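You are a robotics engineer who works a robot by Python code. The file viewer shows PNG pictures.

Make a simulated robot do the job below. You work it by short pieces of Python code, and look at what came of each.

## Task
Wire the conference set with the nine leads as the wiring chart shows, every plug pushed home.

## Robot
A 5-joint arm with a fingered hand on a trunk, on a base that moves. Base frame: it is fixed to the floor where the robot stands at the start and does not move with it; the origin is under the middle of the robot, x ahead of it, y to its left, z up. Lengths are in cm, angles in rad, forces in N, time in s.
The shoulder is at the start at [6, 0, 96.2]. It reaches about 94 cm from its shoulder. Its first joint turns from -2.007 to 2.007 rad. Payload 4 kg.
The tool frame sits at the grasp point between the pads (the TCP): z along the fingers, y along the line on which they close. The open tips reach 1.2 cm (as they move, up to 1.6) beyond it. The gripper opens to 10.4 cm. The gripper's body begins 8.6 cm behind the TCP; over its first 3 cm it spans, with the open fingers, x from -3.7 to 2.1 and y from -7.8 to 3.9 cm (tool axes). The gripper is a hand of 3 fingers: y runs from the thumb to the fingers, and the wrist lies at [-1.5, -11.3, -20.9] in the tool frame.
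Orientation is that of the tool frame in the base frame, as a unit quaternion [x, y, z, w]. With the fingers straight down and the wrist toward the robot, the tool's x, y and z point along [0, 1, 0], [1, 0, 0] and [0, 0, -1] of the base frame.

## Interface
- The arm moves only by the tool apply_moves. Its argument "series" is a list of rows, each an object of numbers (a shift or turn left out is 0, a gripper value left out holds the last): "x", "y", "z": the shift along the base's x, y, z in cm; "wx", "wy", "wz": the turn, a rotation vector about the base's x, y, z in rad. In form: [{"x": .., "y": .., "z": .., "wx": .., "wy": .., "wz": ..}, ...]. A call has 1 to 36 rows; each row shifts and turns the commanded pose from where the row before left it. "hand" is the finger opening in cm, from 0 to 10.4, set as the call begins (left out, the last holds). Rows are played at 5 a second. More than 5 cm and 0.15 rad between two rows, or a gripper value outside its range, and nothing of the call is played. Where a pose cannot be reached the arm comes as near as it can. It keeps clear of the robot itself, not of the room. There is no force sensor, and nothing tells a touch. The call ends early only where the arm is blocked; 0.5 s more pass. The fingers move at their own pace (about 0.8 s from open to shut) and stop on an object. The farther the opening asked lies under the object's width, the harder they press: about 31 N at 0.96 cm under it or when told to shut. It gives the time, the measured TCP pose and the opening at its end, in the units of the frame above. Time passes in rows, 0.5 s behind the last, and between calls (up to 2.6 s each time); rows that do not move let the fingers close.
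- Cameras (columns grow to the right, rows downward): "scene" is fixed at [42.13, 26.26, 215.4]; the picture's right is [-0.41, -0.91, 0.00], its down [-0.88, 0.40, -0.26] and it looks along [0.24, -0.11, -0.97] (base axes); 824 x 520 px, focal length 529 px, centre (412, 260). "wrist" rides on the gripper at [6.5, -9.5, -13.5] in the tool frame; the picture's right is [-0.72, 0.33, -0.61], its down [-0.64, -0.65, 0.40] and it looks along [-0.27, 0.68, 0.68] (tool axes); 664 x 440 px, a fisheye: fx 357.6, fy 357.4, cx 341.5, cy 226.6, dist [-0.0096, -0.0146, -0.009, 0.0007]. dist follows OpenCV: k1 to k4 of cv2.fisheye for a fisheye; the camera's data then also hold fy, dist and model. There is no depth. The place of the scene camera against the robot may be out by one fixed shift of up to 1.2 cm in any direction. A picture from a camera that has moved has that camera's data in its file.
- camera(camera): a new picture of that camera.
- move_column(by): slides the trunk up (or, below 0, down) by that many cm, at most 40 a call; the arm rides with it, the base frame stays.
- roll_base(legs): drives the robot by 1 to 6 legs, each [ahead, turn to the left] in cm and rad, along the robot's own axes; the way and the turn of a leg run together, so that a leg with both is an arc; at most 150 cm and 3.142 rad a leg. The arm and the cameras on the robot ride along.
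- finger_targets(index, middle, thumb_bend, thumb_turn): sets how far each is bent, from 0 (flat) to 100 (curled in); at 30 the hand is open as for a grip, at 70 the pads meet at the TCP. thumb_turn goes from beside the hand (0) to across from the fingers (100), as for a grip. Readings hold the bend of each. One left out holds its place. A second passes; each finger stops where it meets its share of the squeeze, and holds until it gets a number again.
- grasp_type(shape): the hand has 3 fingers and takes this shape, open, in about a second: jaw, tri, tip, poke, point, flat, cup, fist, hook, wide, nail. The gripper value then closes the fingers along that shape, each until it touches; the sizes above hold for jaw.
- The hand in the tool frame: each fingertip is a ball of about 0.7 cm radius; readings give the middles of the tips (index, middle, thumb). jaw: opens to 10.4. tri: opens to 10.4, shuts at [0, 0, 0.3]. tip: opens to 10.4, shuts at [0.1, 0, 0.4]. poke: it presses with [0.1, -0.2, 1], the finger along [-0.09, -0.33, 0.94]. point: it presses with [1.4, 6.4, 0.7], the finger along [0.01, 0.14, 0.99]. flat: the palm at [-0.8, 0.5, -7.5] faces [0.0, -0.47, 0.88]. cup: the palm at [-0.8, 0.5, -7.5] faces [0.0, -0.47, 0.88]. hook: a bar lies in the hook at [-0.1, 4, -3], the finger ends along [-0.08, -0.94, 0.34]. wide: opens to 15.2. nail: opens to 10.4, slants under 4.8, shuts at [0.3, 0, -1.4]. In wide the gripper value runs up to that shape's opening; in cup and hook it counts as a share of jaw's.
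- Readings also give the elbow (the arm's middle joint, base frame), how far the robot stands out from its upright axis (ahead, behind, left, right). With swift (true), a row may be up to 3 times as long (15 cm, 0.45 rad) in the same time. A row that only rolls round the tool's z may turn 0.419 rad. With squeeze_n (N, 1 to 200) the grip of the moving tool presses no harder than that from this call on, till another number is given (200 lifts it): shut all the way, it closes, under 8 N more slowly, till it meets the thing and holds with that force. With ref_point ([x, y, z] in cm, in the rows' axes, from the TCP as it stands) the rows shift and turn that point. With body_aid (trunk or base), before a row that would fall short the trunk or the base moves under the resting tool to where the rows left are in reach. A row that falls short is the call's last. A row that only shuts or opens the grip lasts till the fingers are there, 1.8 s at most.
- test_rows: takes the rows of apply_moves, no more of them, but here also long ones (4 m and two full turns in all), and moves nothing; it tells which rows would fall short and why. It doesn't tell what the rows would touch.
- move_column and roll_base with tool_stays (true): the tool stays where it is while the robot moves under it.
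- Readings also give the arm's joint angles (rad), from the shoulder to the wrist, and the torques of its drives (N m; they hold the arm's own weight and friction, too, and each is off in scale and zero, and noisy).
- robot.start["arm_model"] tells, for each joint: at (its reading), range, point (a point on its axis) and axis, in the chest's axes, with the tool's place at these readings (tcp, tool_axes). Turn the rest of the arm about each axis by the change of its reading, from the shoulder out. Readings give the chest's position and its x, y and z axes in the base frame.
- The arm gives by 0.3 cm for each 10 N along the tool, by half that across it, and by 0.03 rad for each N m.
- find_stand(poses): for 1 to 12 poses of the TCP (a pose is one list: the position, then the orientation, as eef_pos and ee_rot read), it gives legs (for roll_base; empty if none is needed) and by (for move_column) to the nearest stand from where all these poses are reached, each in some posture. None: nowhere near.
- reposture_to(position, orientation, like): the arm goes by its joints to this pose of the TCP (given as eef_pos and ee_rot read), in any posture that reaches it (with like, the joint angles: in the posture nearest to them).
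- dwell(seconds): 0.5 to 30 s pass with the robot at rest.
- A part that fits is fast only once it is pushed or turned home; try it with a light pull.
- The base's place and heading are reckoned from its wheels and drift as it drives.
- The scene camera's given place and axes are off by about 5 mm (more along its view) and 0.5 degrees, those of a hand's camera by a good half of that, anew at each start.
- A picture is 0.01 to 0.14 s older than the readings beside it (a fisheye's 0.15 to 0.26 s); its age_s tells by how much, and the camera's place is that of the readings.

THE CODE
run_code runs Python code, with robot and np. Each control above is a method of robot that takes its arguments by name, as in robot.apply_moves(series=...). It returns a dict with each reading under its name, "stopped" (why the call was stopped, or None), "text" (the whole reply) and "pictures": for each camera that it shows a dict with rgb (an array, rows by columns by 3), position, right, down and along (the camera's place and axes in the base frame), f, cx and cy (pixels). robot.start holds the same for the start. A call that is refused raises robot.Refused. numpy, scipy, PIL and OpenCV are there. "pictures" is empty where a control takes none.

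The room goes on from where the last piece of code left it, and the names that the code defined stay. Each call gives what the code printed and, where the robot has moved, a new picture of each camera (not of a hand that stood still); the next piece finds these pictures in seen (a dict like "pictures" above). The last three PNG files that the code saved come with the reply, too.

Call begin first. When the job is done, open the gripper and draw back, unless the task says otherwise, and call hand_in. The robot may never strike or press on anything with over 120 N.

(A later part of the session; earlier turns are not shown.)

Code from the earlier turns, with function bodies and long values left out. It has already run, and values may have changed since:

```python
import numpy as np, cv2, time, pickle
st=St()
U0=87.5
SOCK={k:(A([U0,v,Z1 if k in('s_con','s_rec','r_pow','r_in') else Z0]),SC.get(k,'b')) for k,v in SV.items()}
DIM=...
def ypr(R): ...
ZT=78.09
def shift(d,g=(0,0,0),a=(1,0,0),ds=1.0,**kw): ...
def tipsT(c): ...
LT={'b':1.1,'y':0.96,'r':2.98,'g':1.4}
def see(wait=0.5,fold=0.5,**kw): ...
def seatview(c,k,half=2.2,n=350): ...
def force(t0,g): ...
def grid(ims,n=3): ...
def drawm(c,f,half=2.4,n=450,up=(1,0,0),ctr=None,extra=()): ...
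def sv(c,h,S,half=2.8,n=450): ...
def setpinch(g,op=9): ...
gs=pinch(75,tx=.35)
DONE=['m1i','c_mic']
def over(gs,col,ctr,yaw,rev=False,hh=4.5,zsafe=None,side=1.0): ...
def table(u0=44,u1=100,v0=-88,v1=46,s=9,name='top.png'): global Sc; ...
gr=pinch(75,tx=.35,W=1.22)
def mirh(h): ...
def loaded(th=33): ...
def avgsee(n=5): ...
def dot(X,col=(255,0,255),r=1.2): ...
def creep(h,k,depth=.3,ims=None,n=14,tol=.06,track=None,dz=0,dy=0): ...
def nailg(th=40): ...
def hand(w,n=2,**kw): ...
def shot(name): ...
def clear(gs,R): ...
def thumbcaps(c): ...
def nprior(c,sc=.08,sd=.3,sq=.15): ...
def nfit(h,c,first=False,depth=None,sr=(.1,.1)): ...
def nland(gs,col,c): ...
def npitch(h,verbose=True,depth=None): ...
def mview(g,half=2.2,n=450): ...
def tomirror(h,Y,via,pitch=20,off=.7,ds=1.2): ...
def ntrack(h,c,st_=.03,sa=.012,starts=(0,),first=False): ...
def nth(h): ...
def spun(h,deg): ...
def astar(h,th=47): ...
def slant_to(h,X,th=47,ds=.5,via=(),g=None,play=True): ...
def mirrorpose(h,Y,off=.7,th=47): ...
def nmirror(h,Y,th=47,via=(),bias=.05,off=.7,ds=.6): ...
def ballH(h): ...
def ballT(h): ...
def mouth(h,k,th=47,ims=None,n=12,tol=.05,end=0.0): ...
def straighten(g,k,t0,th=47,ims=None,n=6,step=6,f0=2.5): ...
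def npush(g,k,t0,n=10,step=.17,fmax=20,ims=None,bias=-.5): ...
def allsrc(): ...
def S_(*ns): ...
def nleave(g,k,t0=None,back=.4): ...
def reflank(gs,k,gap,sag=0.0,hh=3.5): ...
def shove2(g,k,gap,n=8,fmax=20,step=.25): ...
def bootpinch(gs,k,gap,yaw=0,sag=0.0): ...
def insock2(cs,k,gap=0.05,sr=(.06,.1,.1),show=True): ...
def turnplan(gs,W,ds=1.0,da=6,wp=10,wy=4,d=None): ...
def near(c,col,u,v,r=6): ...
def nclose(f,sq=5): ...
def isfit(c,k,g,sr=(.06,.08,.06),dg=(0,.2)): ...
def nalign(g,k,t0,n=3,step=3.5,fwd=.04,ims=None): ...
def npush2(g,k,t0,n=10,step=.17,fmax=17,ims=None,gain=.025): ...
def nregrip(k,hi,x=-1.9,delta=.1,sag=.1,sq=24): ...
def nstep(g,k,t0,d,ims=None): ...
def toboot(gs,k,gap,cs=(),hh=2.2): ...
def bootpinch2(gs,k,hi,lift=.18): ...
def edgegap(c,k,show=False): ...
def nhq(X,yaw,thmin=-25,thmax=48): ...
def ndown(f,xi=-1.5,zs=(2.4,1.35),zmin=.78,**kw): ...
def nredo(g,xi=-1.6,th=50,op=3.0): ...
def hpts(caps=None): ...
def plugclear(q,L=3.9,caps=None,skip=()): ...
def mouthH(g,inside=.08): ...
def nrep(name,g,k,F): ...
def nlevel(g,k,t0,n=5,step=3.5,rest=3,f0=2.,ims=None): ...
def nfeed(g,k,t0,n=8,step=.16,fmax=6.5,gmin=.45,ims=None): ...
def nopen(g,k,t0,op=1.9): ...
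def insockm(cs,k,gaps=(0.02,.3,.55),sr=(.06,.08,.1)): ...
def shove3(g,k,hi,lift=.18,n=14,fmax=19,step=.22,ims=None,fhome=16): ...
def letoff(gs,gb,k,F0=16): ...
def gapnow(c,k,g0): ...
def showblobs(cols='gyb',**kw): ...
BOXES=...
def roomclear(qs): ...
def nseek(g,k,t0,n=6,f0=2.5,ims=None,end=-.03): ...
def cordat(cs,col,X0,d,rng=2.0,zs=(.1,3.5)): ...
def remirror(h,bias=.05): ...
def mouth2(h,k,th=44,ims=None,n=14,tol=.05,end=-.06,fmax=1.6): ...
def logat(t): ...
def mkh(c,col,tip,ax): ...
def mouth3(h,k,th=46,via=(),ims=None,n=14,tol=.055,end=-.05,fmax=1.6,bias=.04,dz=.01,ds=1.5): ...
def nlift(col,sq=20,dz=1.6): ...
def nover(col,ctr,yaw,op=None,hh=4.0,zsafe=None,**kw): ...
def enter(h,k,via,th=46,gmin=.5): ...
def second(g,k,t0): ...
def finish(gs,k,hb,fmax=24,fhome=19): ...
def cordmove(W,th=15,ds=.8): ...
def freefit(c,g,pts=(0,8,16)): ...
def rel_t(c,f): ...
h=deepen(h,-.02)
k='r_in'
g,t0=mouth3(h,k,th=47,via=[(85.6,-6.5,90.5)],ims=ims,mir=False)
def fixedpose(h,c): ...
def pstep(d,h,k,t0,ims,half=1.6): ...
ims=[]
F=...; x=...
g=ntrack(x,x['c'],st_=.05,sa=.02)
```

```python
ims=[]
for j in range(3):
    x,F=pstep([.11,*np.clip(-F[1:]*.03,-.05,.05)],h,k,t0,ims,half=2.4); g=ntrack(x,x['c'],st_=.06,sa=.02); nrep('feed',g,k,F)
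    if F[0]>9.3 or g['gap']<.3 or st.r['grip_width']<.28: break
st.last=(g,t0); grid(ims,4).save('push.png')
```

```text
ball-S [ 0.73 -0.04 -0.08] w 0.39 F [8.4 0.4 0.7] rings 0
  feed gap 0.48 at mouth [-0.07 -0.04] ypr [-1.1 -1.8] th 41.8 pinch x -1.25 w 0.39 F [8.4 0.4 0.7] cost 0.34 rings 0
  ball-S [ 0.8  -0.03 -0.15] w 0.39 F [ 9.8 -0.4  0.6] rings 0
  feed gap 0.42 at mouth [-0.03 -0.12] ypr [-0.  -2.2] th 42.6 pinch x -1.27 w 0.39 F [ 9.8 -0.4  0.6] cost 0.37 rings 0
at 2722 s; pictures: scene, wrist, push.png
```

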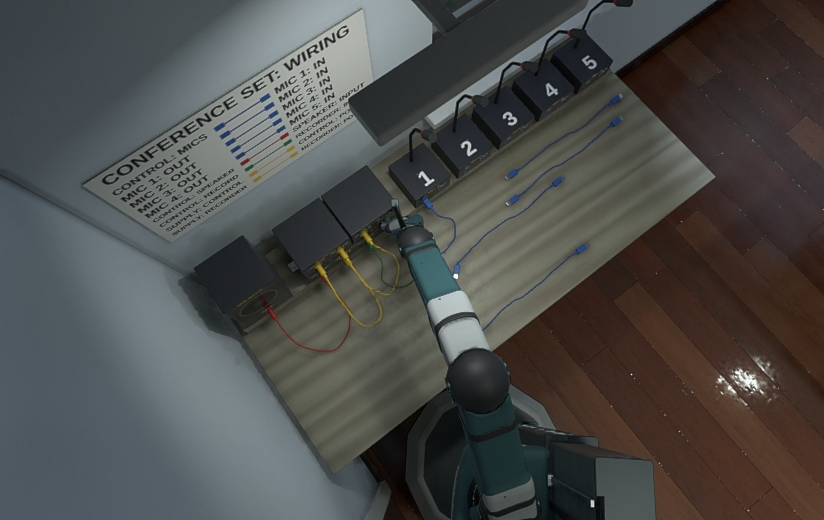

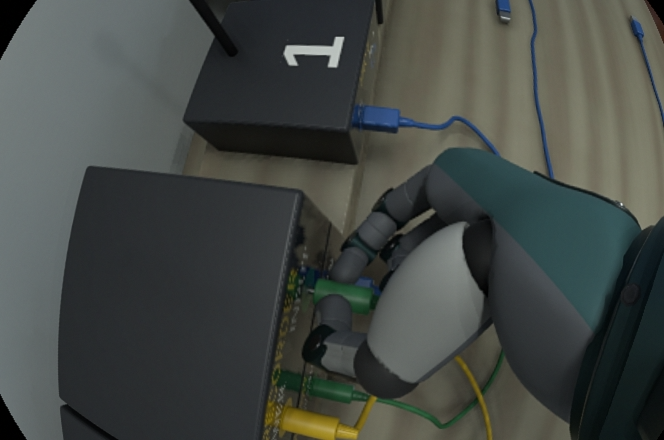

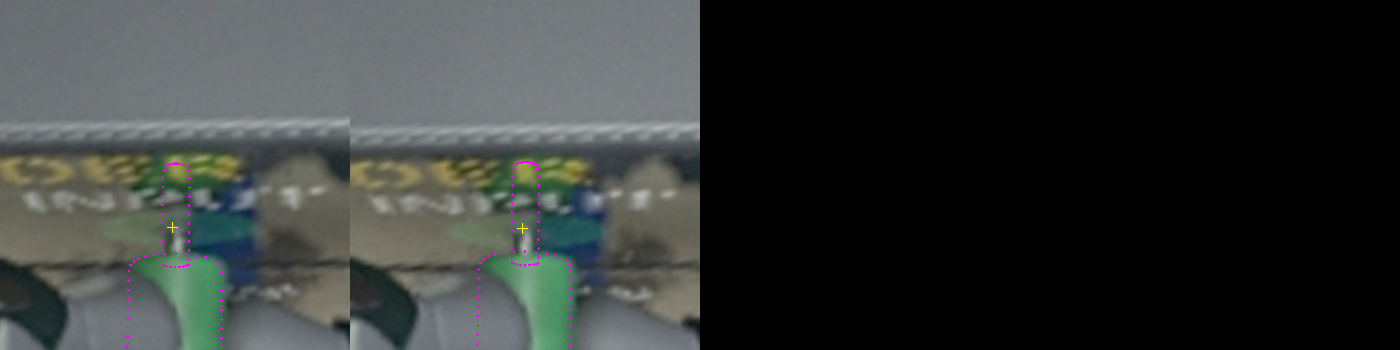

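```python
ims=[]
for j in range(5):
    x,F=pstep([.11,*np.clip(-F[1:]*.03,-.05,.05)],h,k,t0,ims,half=2.4); g=ntrack(x,x['c'],st_=.08,sa=.02); nrep('feed',g,k,F)
    if F[0]>13.5 or g['gap']<.08 or st.r['grip_width']<.28 or U0-tipsT(x['c'])[[0,2],0].max()<1.1: break
st.last=(g,t0); grid(ims,5).save('push.png')
```

```text
ball-S [ 1.02 -0.1  -0.14] w 0.4 F [ 7.9  0.1 -0.1] rings 0
  feed gap 0.22 at mouth [-0.11 -0.12] ypr [-0.5 -2.9] th 43.0 pinch x -1.25 w 0.4 F [ 7.9  0.1 -0.1] cost 0.36 rings 0
  ball-S [ 1.06  0.01 -0.14] w 0.39 F [8.1 0.3 0.7] rings 0
  feed gap 0.16 at mouth [-0.01 -0.12] ypr [-0.6 -2.7] th 42.6 pinch x -1.26 w 0.39 F [8.1 0.3 0.7] cost 0.39 rings 0
  ball-S [ 1.15 -0.07 -0.18] w 0.39 F [ 7.7  0.  -0.4] rings 0
  feed gap 0.08 at mouth [-0.09 -0.14] ypr [-0.9 -2.3] th 42.2 pinch x -1.24 w 0.39 F [ 7.7  0.  -0.4] cost 0.38 rings 0
  ball-S [ 1.19 -0.08 -0.16] w 0.4 F [ 9.4  0.1 -0.5] rings 0
  feed gap 0.05 at mouth [-0.11 -0.16] ypr [-1.  -3.7] th 43.3 pinch x -1.25 w 0.4 F [ 9.4  0.1 -0.5] cost 0.39 rings 0
at 2726 s; pictures: scene, wrist, push.png
```

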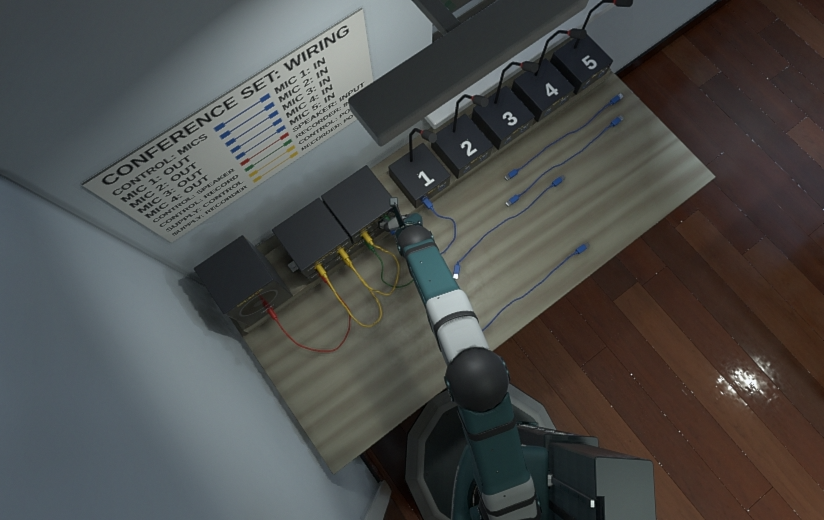

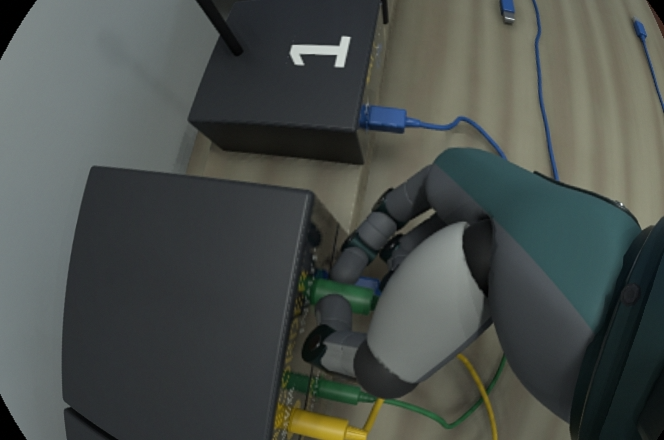

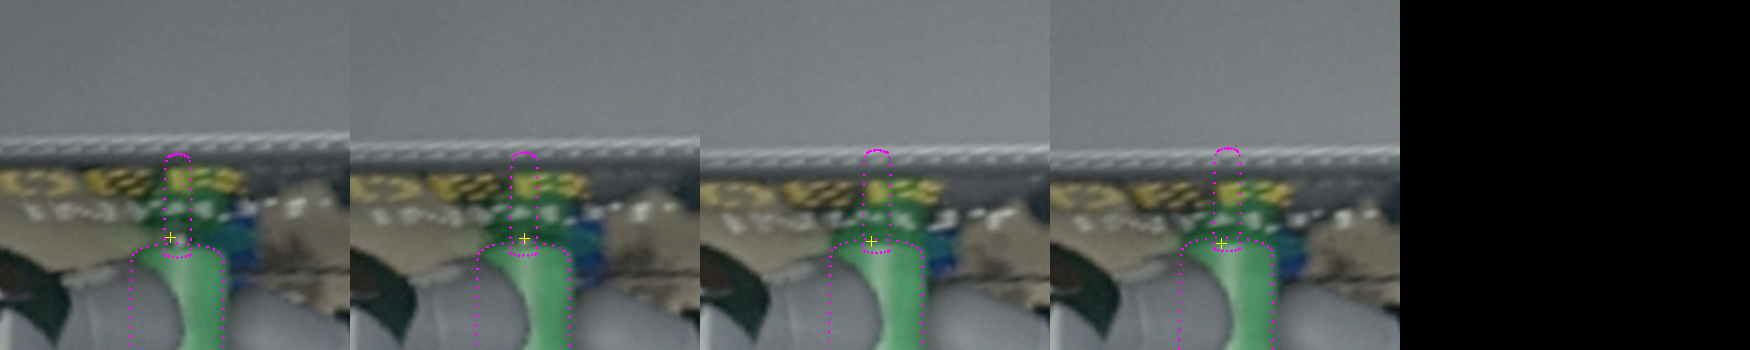

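```python
ims=[]
for j in range(3):
    x,F=pstep([.1,*np.clip(-F[1:]*.03,-.05,.05)],h,k,t0,ims,half=2.4); g=ntrack(x,x['c'],st_=.08,sa=.02); nrep('feed',g,k,F)
    if F[0]>13 or st.r['grip_width']<.28 or U0-tipsT(x['c'])[[0,2],0].max()<1.05: break
hf=nopen(g,k,t0); c=avgsee(2); print('edge gap',gapnow(c,k,.1)); insockm([c],k,sr=(.05,.015,.1)); grid([seatview(c,k,2.8,500),sv(c,hf,SOCK[k][0],half=4,n=500)],2).save('push.png')
```

```text
ball-S [ 1.25 -0.12 -0.16] w 0.45 F [11.1  1.1  0.4] rings 0
  feed gap 0.04 at mouth [-0.13 -0.23] ypr [-0.7 -6.8] th 46.0 pinch x -1.27 w 0.45 F [11.1  1.1  0.4] cost 0.48 rings 0
  ball-S [ 1.25 -0.1  -0.15] w 0.45 F [11.4 -0.3 -0.7] rings 0
  feed gap 0.05 at mouth [-0.12 -0.23] ypr [-0.8 -6.6] th 45.8 pinch x -1.27 w 0.45 F [11.4 -0.3 -0.7] cost 0.42 rings 0
  ball-S [ 1.31 -0.06 -0.13] w 0.48 F [13.5 -0.5 -0.5] rings 0
  feed gap 0.01 at mouth [-0.07 -0.27] ypr [-0.  -9.2] th 48.3 pinch x -1.28 w 0.48 F [13.5 -0.5 -0.5] cost 0.45 rings 0
  unloaded [-0.2 -0.4  0.6]
free gap -0.00 ypr [-1.  1.  0.] cost 0.14 I,T [[-3.92, -2.24, 1.93], [-3.94, 0.55, 3.84]] 
edge gap 0.020000000000000295
r_in gaps [(np.float64(0.01), np.float64(0.14)), (np.float64(0.02), np.float64(0.14)), (np.float64(0.28), np.float64(0.26))] ypr [-1.3 -0. ]
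at 2738 s; pictures: scene, wrist, push.png
```

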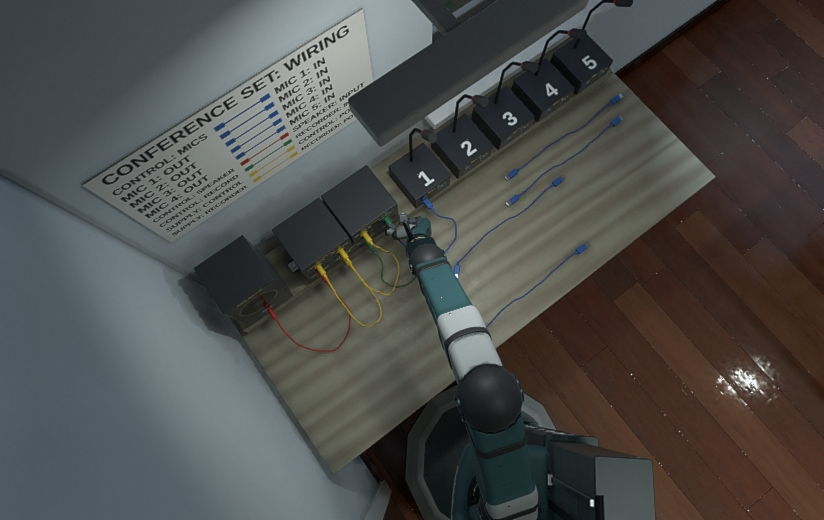

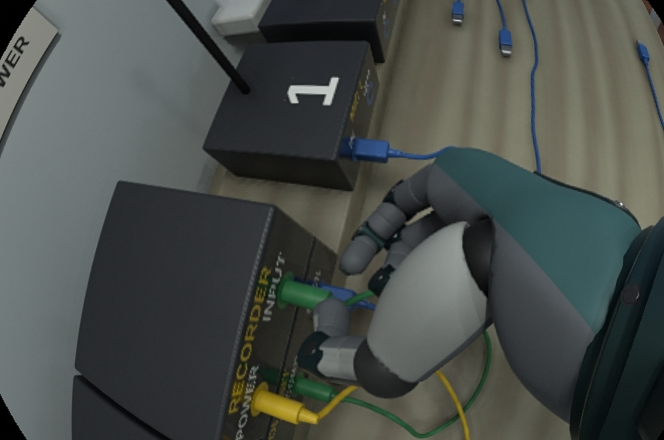

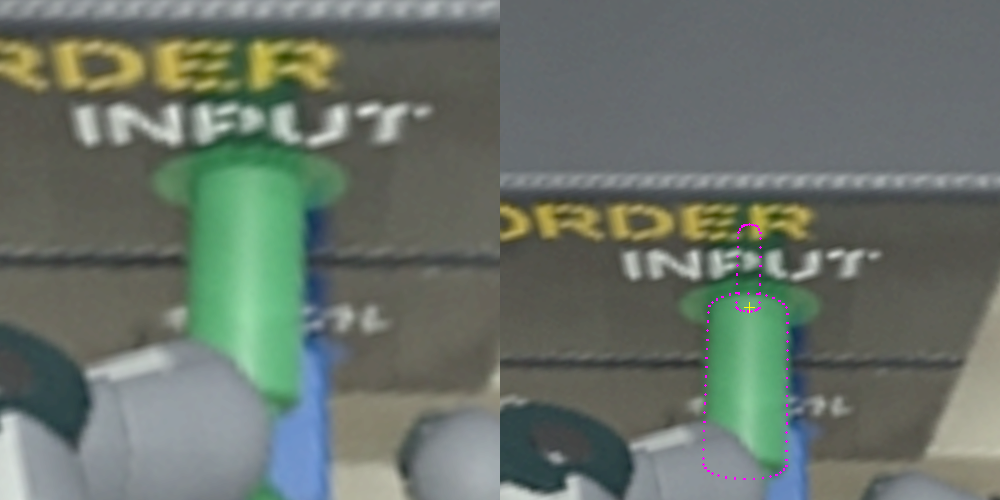

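```python
hb=toboot(gr,k,0.0,[c]); sv(hb['c'],hb,SOCK[k][0],half=4,n=450).save('fit.png')
c=finish(gr,k,hb,fmax=20,fhome=15)
```

```text
r_in gap 0.029 [-1.3  2.6  0. ] [-0.03  0.02  0.06] cost 0.23
  rear-S [-2.63  0.08 -0.06]
  boot span 1.58
  push gap 0.13 edge -0.02 [ 2.3 -0. ] F [0.7 1.2 1.7] mid [-3.64 -0.13 -0.21] span 1.57 cost 0.28 rings 4
  push gap 0.07 edge -0.02 [2.6 1. ] F [4.  2.2 1.5] mid [-3.56 -0.13 -0.21] span 1.57 cost 0.26 rings 3
  push gap 0.16 edge -0.02 [ 2.1 -1.1] F [8.6 2.6 1.7] mid [-3.36 -0.1  -0.21] span 1.66 cost 0.22 rings 4
  push gap 0.13 edge -0.02 [ 2.5 -1.4] F [11.1  3.6  2.7] mid [-3.32 -0.09 -0.07] span 1.74 cost 0.23 rings 4
  push gap 0.15 edge -0.04 [ 2.5 -1.8] F [13.8  4.9  2.6] mid [-3.28 -0.17 -0.2 ] span 1.68 cost 0.20 rings 3
  push gap 0.09 edge -0.06 [ 2.3 -1.4] F [14.9  5.4  3.5] mid [-3.24 -0.18 -0.18] span 1.84 cost 0.21 rings 4
  push gap 0.09 edge -0.06 [ 2.3 -1.6] F [18.1  6.9  3.3] mid [-3.27 -0.13 -0.1 ] span 1.75 cost 0.22 rings 3
r_in gaps [(np.float64(0.08), np.float64(0.21)), (np.float64(0.08), np.float64(0.21)), (np.float64(0.47), np.float64(0.54))] ypr [1.3 0.1]
edge gap -0.02
at 2760 s; pictures: scene, wrist, fit.png, push.png
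```

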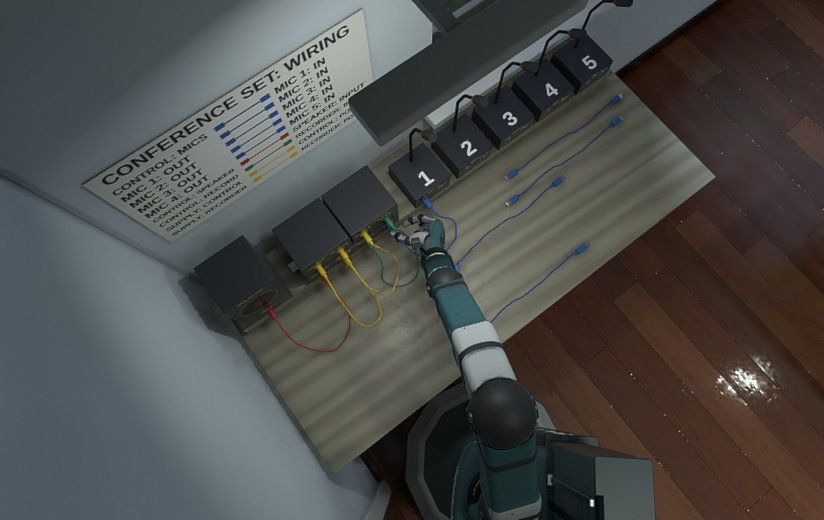

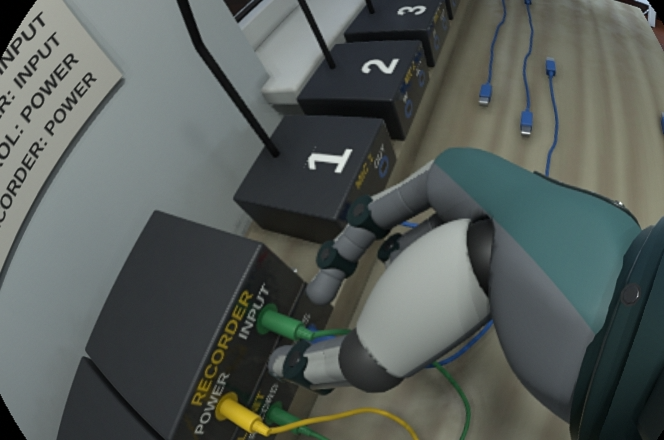

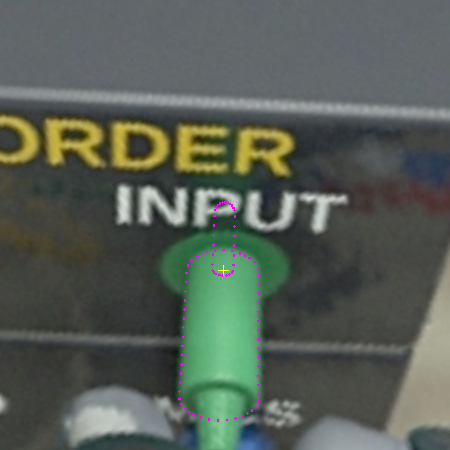

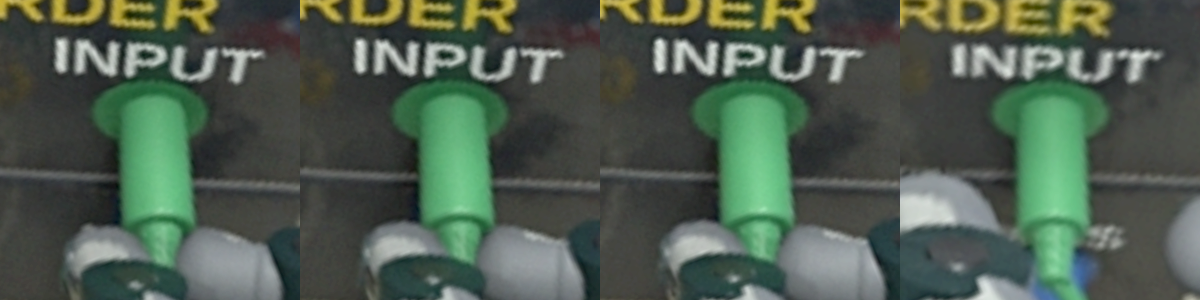

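```python
DONE.append('r_in')
shift([-5,-2,1],g=gr['g'],a=gr['d'],ds=1.5); shift([-6,-3,0],g=gr['g'],a=gr['d'],ds=2); c=see()
table(44,100,-88,20,s=12)
S_('grab','grab2','check','up','pivotplan','turnon','arcplan','plugq','best','plug_to','mirrored','creep','flank','shove','leave','verify','seated','engage')
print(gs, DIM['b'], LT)
```

```text
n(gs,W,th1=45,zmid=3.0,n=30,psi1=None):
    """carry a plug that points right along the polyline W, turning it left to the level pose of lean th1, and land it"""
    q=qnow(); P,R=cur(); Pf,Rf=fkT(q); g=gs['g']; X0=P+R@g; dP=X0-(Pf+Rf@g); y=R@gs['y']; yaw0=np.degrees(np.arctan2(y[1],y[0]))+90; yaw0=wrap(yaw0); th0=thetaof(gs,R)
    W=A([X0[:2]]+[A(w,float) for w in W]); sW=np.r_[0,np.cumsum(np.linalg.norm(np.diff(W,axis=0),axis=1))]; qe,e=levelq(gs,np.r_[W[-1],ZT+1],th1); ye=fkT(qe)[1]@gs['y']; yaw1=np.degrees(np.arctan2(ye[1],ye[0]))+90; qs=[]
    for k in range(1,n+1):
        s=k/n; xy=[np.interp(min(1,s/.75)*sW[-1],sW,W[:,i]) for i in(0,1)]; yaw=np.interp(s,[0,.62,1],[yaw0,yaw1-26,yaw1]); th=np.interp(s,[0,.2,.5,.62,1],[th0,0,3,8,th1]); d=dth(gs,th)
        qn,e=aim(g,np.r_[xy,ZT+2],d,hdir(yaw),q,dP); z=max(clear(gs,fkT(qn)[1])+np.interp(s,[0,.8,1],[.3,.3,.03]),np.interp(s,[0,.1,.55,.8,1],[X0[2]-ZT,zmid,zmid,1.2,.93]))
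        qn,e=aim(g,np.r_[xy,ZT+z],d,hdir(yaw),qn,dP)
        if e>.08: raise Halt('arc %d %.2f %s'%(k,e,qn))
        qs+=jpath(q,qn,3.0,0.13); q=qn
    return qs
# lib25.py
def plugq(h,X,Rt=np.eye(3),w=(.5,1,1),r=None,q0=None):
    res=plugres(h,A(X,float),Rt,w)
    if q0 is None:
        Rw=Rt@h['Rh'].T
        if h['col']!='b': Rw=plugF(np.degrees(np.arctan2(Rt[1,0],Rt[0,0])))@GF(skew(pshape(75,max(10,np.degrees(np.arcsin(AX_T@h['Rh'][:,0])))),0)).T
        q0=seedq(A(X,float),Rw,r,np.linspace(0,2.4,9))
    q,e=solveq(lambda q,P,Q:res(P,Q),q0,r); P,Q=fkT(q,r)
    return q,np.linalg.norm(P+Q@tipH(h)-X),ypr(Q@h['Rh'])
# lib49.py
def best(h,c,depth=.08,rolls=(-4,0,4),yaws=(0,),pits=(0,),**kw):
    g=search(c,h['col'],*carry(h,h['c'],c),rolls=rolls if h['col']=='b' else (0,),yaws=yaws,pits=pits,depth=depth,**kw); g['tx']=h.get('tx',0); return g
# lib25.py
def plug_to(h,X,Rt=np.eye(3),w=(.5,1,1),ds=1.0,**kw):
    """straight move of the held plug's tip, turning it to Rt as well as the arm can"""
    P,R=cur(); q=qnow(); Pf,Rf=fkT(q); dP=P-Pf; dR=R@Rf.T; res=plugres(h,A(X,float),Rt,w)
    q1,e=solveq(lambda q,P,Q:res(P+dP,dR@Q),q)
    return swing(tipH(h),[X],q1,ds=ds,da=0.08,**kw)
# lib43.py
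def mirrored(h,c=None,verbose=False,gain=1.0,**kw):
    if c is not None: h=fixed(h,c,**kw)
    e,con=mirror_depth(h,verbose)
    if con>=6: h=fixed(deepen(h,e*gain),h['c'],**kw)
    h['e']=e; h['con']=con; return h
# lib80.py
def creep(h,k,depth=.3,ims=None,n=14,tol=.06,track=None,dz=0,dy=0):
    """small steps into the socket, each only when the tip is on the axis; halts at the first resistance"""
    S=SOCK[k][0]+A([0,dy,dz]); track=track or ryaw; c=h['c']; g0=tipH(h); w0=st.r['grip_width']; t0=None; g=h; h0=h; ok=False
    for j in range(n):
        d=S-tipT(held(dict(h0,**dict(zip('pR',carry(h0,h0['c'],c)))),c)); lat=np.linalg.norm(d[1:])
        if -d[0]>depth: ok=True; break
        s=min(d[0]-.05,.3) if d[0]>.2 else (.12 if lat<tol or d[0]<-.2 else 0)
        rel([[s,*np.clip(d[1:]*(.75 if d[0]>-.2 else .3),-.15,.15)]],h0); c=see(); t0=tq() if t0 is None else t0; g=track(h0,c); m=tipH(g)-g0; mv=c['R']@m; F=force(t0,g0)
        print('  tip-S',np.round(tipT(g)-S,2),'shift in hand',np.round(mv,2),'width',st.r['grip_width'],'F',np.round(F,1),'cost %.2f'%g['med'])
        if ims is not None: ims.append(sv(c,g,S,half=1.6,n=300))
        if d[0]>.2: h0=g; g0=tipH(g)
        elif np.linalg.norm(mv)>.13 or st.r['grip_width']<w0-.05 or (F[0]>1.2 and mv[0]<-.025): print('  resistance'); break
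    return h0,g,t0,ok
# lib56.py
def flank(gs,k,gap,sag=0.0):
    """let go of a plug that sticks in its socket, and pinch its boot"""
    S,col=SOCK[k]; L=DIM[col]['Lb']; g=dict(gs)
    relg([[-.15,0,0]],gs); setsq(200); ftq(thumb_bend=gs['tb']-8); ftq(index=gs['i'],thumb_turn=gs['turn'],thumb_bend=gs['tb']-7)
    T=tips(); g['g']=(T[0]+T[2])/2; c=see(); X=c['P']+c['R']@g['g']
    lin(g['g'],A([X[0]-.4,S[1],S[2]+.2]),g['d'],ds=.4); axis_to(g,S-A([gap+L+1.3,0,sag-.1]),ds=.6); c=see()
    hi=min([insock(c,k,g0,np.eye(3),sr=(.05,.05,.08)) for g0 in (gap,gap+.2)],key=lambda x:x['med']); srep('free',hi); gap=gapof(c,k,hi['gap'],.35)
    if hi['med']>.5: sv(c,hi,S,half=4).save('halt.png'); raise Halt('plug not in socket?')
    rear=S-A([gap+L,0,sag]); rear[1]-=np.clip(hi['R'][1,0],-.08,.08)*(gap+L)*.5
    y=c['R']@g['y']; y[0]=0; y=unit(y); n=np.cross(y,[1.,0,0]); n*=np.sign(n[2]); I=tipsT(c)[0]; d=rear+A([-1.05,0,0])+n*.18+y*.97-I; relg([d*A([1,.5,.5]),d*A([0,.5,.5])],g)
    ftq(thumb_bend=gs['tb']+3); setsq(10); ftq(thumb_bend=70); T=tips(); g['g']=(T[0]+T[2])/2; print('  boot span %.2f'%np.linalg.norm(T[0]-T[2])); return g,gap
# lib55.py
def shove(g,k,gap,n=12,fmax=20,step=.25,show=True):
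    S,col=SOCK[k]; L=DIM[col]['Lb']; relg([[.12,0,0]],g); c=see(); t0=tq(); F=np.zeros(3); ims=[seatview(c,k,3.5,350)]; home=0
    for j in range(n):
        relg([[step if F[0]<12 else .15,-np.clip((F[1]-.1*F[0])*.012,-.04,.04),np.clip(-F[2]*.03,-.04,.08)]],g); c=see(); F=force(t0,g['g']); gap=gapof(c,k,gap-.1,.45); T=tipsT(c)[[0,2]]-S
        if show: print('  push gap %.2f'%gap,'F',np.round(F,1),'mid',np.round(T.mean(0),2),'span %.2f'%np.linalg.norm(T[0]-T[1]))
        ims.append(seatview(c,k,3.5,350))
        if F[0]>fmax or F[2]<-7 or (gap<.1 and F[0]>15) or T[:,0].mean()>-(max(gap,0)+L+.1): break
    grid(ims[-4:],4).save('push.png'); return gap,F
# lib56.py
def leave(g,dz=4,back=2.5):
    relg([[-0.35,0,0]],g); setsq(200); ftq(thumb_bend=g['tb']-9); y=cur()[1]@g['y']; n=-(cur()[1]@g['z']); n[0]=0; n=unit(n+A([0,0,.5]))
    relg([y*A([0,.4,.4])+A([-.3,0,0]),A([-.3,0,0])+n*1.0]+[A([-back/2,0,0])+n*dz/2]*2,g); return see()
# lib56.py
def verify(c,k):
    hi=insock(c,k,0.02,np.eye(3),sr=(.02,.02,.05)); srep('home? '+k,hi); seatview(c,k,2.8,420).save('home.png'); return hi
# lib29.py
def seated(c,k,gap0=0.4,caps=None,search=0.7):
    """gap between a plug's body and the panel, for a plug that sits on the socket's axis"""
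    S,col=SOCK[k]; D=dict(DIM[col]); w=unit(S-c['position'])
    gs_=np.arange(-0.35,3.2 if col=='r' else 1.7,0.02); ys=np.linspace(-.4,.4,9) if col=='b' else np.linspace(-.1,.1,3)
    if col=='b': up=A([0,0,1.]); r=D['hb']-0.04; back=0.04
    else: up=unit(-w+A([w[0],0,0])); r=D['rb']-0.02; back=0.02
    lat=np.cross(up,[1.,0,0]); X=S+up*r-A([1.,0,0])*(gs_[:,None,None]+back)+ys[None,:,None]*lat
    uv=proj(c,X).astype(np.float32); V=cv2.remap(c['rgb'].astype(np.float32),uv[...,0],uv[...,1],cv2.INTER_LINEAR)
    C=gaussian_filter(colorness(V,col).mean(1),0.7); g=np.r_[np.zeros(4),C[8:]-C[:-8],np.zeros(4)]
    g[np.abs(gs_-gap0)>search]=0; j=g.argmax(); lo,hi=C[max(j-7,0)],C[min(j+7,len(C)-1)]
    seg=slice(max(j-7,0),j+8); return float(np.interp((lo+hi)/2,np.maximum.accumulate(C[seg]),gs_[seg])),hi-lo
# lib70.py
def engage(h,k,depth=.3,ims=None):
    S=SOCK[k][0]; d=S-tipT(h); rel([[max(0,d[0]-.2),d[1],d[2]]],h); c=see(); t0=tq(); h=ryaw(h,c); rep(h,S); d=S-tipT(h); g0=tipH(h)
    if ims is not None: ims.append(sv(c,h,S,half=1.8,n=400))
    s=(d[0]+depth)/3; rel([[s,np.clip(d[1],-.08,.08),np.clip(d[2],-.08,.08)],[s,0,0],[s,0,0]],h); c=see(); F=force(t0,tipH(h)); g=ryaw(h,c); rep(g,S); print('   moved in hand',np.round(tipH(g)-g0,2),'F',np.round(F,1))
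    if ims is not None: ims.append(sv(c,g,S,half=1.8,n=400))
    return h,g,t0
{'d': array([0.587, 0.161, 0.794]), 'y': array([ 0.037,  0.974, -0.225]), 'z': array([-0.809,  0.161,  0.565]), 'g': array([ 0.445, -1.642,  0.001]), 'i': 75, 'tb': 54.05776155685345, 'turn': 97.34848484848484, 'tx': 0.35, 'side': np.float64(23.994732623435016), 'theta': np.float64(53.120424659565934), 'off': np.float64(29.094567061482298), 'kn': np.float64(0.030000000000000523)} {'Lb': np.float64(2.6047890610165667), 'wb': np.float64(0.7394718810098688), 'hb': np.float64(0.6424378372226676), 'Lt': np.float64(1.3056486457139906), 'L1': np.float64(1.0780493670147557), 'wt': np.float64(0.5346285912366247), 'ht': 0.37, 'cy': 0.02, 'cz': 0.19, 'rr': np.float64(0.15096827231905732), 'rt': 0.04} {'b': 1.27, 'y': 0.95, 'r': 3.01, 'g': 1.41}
at 2763 s; pictures: scene, wrist, top.png
```

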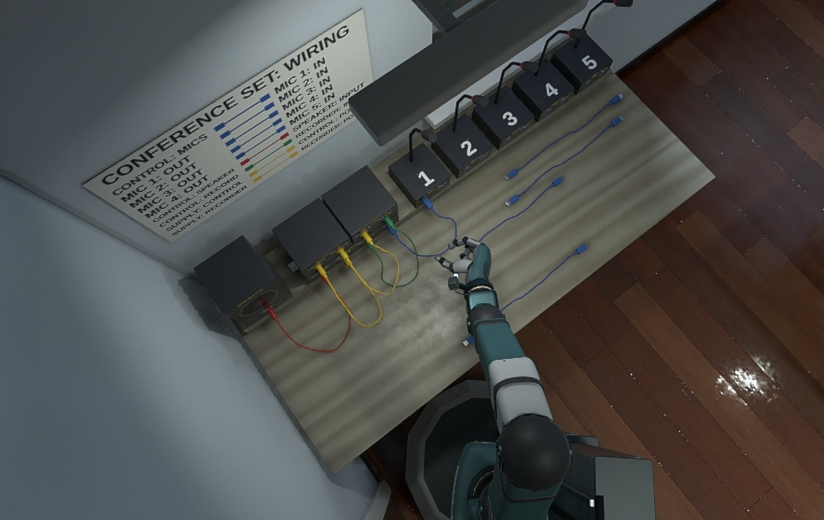

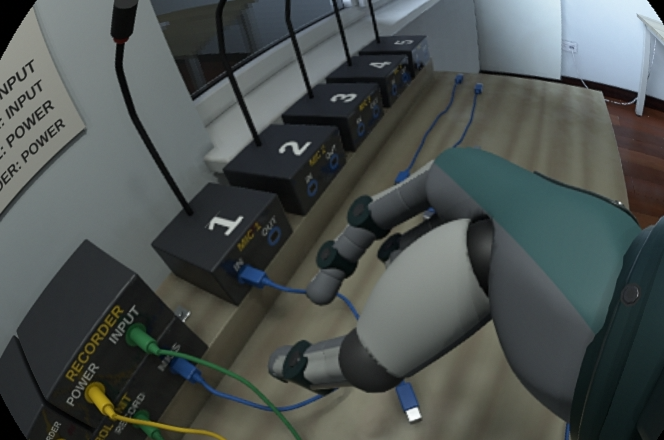

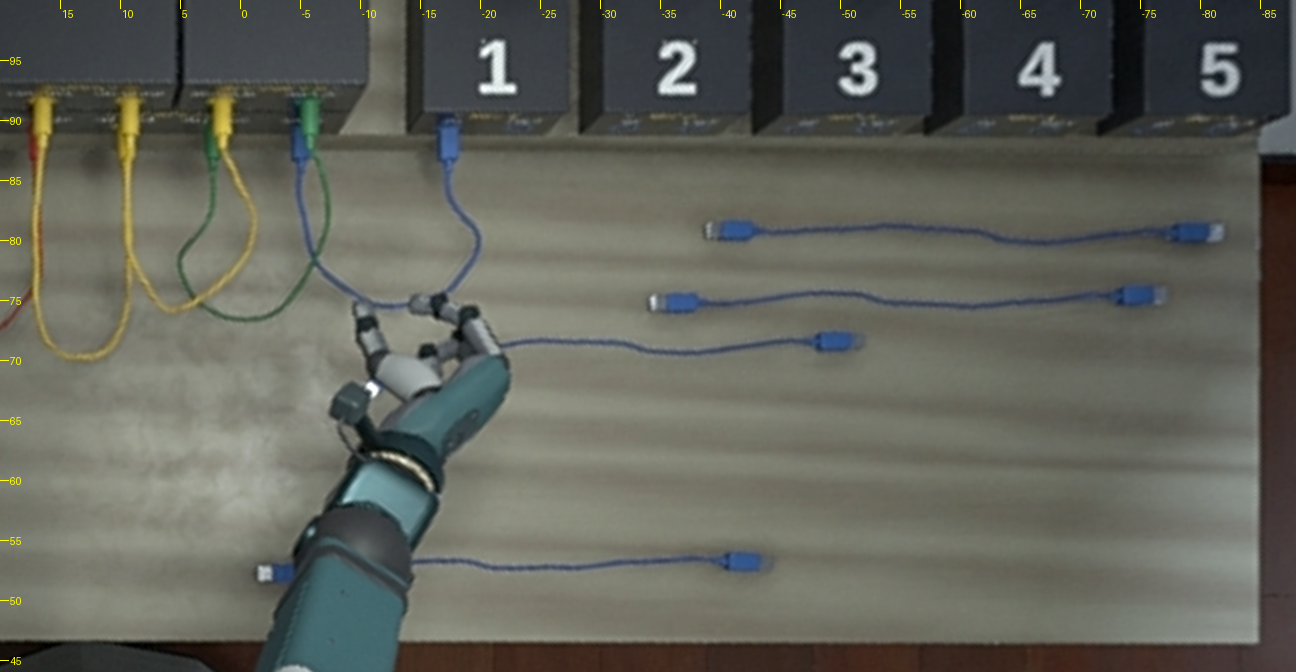

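```python
S_('grab','grab2','check','up','pivotplan','turnon','pivot2','fixed','ryaw','find','levelq','pickq','axis_to','rep','ph_','plugres')
```

```text
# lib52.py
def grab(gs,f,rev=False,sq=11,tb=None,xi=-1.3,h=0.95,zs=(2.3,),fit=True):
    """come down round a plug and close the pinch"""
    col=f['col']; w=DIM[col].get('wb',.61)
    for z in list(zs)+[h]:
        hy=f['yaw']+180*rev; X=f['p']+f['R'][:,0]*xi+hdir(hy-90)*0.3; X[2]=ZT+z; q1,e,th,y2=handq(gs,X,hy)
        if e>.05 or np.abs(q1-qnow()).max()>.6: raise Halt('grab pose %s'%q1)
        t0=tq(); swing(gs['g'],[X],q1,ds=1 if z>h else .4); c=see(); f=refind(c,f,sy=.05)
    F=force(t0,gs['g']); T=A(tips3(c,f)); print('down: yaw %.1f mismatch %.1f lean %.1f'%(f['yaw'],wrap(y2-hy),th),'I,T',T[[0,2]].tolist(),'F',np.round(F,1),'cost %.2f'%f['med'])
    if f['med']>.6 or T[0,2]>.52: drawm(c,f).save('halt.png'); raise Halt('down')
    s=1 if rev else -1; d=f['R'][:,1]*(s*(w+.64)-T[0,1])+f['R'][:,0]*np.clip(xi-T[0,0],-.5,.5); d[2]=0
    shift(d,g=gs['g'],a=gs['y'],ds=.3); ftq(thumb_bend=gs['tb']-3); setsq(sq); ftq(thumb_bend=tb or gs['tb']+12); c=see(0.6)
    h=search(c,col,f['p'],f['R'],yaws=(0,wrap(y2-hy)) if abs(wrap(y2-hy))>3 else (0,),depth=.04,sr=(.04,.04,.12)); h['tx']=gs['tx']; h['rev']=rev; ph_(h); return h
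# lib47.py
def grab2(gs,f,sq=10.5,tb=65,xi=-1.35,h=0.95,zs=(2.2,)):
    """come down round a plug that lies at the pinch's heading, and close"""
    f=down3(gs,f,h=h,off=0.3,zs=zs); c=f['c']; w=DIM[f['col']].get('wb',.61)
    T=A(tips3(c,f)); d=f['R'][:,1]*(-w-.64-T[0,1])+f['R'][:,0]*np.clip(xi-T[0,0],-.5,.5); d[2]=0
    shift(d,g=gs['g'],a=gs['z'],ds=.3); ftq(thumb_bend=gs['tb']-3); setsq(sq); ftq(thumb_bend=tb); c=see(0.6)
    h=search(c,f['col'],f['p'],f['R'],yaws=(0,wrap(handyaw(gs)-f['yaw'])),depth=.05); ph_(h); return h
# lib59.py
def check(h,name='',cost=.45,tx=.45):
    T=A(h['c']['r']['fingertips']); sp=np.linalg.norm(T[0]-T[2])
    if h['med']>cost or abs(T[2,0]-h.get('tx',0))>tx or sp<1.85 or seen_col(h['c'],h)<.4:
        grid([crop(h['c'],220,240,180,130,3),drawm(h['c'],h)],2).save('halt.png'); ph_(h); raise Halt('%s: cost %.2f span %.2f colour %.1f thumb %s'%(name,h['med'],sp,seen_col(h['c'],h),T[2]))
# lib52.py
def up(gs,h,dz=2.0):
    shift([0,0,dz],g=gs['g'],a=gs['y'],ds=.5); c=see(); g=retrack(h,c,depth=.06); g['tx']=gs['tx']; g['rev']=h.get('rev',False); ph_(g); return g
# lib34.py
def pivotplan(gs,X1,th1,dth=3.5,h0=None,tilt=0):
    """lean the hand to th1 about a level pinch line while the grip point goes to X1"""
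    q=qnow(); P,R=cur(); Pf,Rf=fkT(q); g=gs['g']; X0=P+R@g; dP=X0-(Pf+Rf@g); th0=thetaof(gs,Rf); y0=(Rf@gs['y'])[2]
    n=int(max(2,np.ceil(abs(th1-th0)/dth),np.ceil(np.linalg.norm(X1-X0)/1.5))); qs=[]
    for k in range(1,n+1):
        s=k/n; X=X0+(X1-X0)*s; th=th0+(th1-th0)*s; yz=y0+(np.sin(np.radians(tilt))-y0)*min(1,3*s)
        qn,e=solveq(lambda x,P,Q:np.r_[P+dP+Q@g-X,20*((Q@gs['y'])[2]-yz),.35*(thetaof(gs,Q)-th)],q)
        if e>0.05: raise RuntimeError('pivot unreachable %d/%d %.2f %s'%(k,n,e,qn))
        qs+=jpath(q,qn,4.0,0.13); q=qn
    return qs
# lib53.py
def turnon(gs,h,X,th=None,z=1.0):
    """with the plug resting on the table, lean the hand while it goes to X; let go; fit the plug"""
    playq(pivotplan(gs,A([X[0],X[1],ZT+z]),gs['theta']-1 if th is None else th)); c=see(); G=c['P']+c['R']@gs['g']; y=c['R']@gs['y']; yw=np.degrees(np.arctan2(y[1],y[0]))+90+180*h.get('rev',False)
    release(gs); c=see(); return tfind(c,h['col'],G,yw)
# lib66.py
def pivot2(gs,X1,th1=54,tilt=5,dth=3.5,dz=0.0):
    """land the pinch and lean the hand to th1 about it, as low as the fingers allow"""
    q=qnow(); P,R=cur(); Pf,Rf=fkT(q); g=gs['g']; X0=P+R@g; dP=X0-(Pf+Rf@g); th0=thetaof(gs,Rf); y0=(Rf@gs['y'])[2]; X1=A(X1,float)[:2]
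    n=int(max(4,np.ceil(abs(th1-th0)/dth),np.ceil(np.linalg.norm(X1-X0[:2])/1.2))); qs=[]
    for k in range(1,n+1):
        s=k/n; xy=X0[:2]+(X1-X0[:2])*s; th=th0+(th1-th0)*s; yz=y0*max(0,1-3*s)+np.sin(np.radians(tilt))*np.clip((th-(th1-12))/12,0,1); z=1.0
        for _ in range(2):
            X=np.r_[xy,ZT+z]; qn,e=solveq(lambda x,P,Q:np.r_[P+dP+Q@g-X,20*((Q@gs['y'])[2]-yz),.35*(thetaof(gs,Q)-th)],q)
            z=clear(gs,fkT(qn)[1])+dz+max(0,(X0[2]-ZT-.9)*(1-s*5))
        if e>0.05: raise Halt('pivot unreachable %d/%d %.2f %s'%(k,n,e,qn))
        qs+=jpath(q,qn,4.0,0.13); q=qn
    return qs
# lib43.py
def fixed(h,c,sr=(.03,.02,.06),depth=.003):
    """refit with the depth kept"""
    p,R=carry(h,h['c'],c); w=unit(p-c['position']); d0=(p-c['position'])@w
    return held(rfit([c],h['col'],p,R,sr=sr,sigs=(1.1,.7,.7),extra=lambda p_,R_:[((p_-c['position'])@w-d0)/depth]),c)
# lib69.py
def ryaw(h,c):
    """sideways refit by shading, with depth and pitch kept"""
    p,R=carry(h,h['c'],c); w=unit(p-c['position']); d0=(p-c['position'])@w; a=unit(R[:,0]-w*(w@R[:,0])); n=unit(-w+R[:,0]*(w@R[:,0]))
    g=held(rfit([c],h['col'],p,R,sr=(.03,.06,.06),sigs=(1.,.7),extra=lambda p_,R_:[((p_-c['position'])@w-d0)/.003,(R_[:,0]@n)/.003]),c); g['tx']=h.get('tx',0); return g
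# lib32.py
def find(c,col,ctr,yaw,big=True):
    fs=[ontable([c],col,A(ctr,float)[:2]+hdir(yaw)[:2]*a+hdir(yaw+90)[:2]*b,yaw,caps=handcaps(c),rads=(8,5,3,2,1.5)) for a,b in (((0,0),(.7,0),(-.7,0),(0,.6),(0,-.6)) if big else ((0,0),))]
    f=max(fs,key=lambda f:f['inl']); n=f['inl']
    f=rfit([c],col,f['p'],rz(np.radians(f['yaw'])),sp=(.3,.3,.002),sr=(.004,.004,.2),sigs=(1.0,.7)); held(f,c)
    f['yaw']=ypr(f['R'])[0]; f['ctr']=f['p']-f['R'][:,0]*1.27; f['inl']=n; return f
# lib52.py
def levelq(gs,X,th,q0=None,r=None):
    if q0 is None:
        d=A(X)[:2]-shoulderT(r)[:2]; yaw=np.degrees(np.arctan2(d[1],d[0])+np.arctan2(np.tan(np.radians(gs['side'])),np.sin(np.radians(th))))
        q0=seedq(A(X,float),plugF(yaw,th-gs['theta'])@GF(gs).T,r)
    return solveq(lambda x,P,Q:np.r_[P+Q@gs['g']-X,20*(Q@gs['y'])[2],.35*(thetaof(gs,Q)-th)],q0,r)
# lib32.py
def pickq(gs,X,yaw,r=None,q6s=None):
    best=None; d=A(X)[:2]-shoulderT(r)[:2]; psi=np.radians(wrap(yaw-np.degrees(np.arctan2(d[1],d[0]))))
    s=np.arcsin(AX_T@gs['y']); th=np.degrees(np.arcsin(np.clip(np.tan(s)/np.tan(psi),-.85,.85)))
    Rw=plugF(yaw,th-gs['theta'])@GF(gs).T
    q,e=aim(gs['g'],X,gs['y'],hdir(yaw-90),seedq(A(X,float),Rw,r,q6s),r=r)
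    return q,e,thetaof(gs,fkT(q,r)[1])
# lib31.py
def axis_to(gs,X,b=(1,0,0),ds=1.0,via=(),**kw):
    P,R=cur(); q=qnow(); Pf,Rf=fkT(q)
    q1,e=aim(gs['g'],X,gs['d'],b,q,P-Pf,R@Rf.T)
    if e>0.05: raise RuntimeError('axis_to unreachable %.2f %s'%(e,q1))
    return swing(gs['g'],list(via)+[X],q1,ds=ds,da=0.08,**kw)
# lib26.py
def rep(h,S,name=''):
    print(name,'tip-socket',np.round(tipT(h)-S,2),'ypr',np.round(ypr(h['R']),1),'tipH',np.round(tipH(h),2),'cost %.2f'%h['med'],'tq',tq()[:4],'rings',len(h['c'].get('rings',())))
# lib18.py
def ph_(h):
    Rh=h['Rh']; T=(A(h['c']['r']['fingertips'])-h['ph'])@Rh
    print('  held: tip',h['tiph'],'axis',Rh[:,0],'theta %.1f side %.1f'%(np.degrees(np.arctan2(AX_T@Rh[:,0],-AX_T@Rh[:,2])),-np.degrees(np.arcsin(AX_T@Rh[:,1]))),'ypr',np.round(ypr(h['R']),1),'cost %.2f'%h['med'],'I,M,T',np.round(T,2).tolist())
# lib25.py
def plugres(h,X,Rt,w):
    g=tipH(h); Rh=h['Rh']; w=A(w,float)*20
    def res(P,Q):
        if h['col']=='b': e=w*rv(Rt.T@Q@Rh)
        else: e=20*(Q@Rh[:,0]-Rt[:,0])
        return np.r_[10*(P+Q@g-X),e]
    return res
at 2763 s; pictures: none, as the robot has not moved
```

```python
S_('drive','relocate','baseT','shoulderT','q0for','remeasure','reseat','insock','insockm','gapof','gapnow','seatview','sv','drawm','carryplan')
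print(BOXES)
```

```text
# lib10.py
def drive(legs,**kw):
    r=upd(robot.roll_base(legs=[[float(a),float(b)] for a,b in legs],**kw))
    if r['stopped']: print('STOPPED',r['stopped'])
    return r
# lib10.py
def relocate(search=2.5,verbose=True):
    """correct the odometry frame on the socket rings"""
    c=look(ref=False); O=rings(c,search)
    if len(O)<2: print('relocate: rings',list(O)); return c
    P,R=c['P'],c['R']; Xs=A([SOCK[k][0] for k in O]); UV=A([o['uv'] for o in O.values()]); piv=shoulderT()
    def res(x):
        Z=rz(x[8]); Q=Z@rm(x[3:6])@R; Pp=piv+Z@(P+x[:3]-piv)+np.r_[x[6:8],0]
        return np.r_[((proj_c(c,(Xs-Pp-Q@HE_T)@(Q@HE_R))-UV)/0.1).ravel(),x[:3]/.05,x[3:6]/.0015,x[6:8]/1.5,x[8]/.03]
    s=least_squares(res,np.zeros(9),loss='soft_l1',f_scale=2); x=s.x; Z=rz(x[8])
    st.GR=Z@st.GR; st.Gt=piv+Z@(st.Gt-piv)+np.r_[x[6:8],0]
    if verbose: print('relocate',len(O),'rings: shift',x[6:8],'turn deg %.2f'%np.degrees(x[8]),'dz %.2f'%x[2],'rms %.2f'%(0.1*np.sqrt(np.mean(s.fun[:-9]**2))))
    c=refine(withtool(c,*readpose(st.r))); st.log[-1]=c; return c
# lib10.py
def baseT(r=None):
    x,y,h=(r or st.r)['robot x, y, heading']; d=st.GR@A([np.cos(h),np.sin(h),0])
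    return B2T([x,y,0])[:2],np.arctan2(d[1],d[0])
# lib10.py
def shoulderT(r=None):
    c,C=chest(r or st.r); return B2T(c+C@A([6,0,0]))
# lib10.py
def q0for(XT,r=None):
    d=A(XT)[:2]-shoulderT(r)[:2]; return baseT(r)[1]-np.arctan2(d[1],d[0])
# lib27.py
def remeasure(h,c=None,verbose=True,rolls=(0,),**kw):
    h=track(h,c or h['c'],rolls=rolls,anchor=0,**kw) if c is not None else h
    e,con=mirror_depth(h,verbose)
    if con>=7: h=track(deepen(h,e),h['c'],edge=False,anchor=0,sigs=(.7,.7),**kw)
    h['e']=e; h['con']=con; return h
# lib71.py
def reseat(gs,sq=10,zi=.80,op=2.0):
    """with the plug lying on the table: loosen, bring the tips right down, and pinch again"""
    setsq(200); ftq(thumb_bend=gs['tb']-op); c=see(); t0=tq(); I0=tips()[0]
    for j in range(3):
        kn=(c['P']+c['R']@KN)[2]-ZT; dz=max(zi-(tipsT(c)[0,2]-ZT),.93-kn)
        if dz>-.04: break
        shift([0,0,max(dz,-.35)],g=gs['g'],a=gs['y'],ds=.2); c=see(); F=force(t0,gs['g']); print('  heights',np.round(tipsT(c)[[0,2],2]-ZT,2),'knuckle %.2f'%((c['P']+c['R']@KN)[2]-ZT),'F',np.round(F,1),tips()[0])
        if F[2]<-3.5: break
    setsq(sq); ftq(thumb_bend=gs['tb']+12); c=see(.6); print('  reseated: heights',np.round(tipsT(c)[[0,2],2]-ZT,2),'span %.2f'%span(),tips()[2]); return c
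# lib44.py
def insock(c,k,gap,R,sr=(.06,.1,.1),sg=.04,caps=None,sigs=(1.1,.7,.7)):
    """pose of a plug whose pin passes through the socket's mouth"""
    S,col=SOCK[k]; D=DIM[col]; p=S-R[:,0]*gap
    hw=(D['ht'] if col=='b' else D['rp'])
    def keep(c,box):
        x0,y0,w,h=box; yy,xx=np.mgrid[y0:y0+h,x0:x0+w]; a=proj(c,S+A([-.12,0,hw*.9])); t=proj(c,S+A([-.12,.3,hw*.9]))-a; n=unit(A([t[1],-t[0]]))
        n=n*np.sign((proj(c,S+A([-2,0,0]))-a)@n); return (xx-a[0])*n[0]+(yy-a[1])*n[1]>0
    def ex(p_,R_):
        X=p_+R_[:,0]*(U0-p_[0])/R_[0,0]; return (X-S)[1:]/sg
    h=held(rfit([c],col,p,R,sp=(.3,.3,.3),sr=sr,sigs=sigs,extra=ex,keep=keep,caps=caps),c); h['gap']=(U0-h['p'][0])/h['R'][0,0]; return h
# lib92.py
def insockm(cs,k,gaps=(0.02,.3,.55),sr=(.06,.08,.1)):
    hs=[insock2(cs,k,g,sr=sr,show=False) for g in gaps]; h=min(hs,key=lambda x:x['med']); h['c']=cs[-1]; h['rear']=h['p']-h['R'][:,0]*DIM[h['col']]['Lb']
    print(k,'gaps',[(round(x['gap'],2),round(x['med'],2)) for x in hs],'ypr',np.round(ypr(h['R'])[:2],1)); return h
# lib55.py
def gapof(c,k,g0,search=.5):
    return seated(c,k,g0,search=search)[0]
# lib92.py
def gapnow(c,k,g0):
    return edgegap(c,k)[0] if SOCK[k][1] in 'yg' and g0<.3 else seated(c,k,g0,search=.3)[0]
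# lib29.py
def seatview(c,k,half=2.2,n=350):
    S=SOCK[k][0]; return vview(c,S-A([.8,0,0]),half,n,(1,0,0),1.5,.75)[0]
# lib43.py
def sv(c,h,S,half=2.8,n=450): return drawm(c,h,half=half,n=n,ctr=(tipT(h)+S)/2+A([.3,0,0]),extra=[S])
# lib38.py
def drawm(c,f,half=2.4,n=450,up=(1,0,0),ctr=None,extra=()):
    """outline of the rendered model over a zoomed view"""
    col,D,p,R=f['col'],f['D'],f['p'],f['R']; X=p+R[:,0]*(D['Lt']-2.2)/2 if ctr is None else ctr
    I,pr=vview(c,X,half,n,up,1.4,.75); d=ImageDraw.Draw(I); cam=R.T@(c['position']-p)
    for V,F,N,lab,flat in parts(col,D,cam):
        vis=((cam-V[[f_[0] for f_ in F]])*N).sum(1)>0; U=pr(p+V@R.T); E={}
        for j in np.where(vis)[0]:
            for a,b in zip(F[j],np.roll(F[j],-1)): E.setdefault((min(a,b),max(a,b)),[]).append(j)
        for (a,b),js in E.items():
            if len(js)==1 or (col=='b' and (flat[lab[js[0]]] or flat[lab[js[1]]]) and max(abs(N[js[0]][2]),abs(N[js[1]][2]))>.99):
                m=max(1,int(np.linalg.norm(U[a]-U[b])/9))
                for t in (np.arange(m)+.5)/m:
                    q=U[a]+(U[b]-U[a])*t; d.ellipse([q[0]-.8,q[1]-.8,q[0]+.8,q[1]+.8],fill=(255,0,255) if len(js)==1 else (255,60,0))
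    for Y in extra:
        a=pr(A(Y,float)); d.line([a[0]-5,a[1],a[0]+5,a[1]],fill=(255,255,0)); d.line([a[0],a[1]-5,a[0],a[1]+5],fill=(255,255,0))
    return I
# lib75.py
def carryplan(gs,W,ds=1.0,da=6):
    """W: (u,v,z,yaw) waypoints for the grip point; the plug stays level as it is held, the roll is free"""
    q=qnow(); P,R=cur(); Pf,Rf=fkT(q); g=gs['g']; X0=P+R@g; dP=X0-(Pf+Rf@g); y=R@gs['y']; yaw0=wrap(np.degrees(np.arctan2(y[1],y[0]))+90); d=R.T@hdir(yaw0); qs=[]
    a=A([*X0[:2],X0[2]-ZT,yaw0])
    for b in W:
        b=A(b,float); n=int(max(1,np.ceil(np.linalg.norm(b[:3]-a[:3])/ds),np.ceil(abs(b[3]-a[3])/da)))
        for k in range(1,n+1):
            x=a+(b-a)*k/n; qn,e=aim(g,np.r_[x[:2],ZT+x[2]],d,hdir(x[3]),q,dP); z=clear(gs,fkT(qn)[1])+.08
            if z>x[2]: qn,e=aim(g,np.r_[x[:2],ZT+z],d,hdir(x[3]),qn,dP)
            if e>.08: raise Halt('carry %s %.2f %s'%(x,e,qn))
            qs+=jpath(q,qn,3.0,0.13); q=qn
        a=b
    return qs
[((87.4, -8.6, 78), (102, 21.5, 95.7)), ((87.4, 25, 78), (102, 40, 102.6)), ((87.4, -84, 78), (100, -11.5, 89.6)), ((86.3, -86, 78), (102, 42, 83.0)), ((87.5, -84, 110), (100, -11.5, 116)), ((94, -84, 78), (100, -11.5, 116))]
at 2763 s; pictures: none, as the robot has not moved
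```

```python
setpinch(gs,10)
print({k:v for k,v in st.r.items() if 'stand' in k or 'out' in k})
f=over(gs,'b',(68.9,-12.2),135,zsafe=ZT+9); drawm(f['c'],f).save('fit.png')
```

```text
{'stands out': [28.6, 28.6, 32.6, 55.6]}
over: q [ 1.3    0.622  2.136 -0.484 -1.145] lean -45.0 mismatch -11.9
 front [ 67.764 -11.09   78.695] ypr [132.3   0.3   0. ] n 1933 cost 0.52 sd [0.004 0.004 0.002] [0.2 0.1 0.1]
at 2770 s; pictures: scene, wrist, fit.png
```

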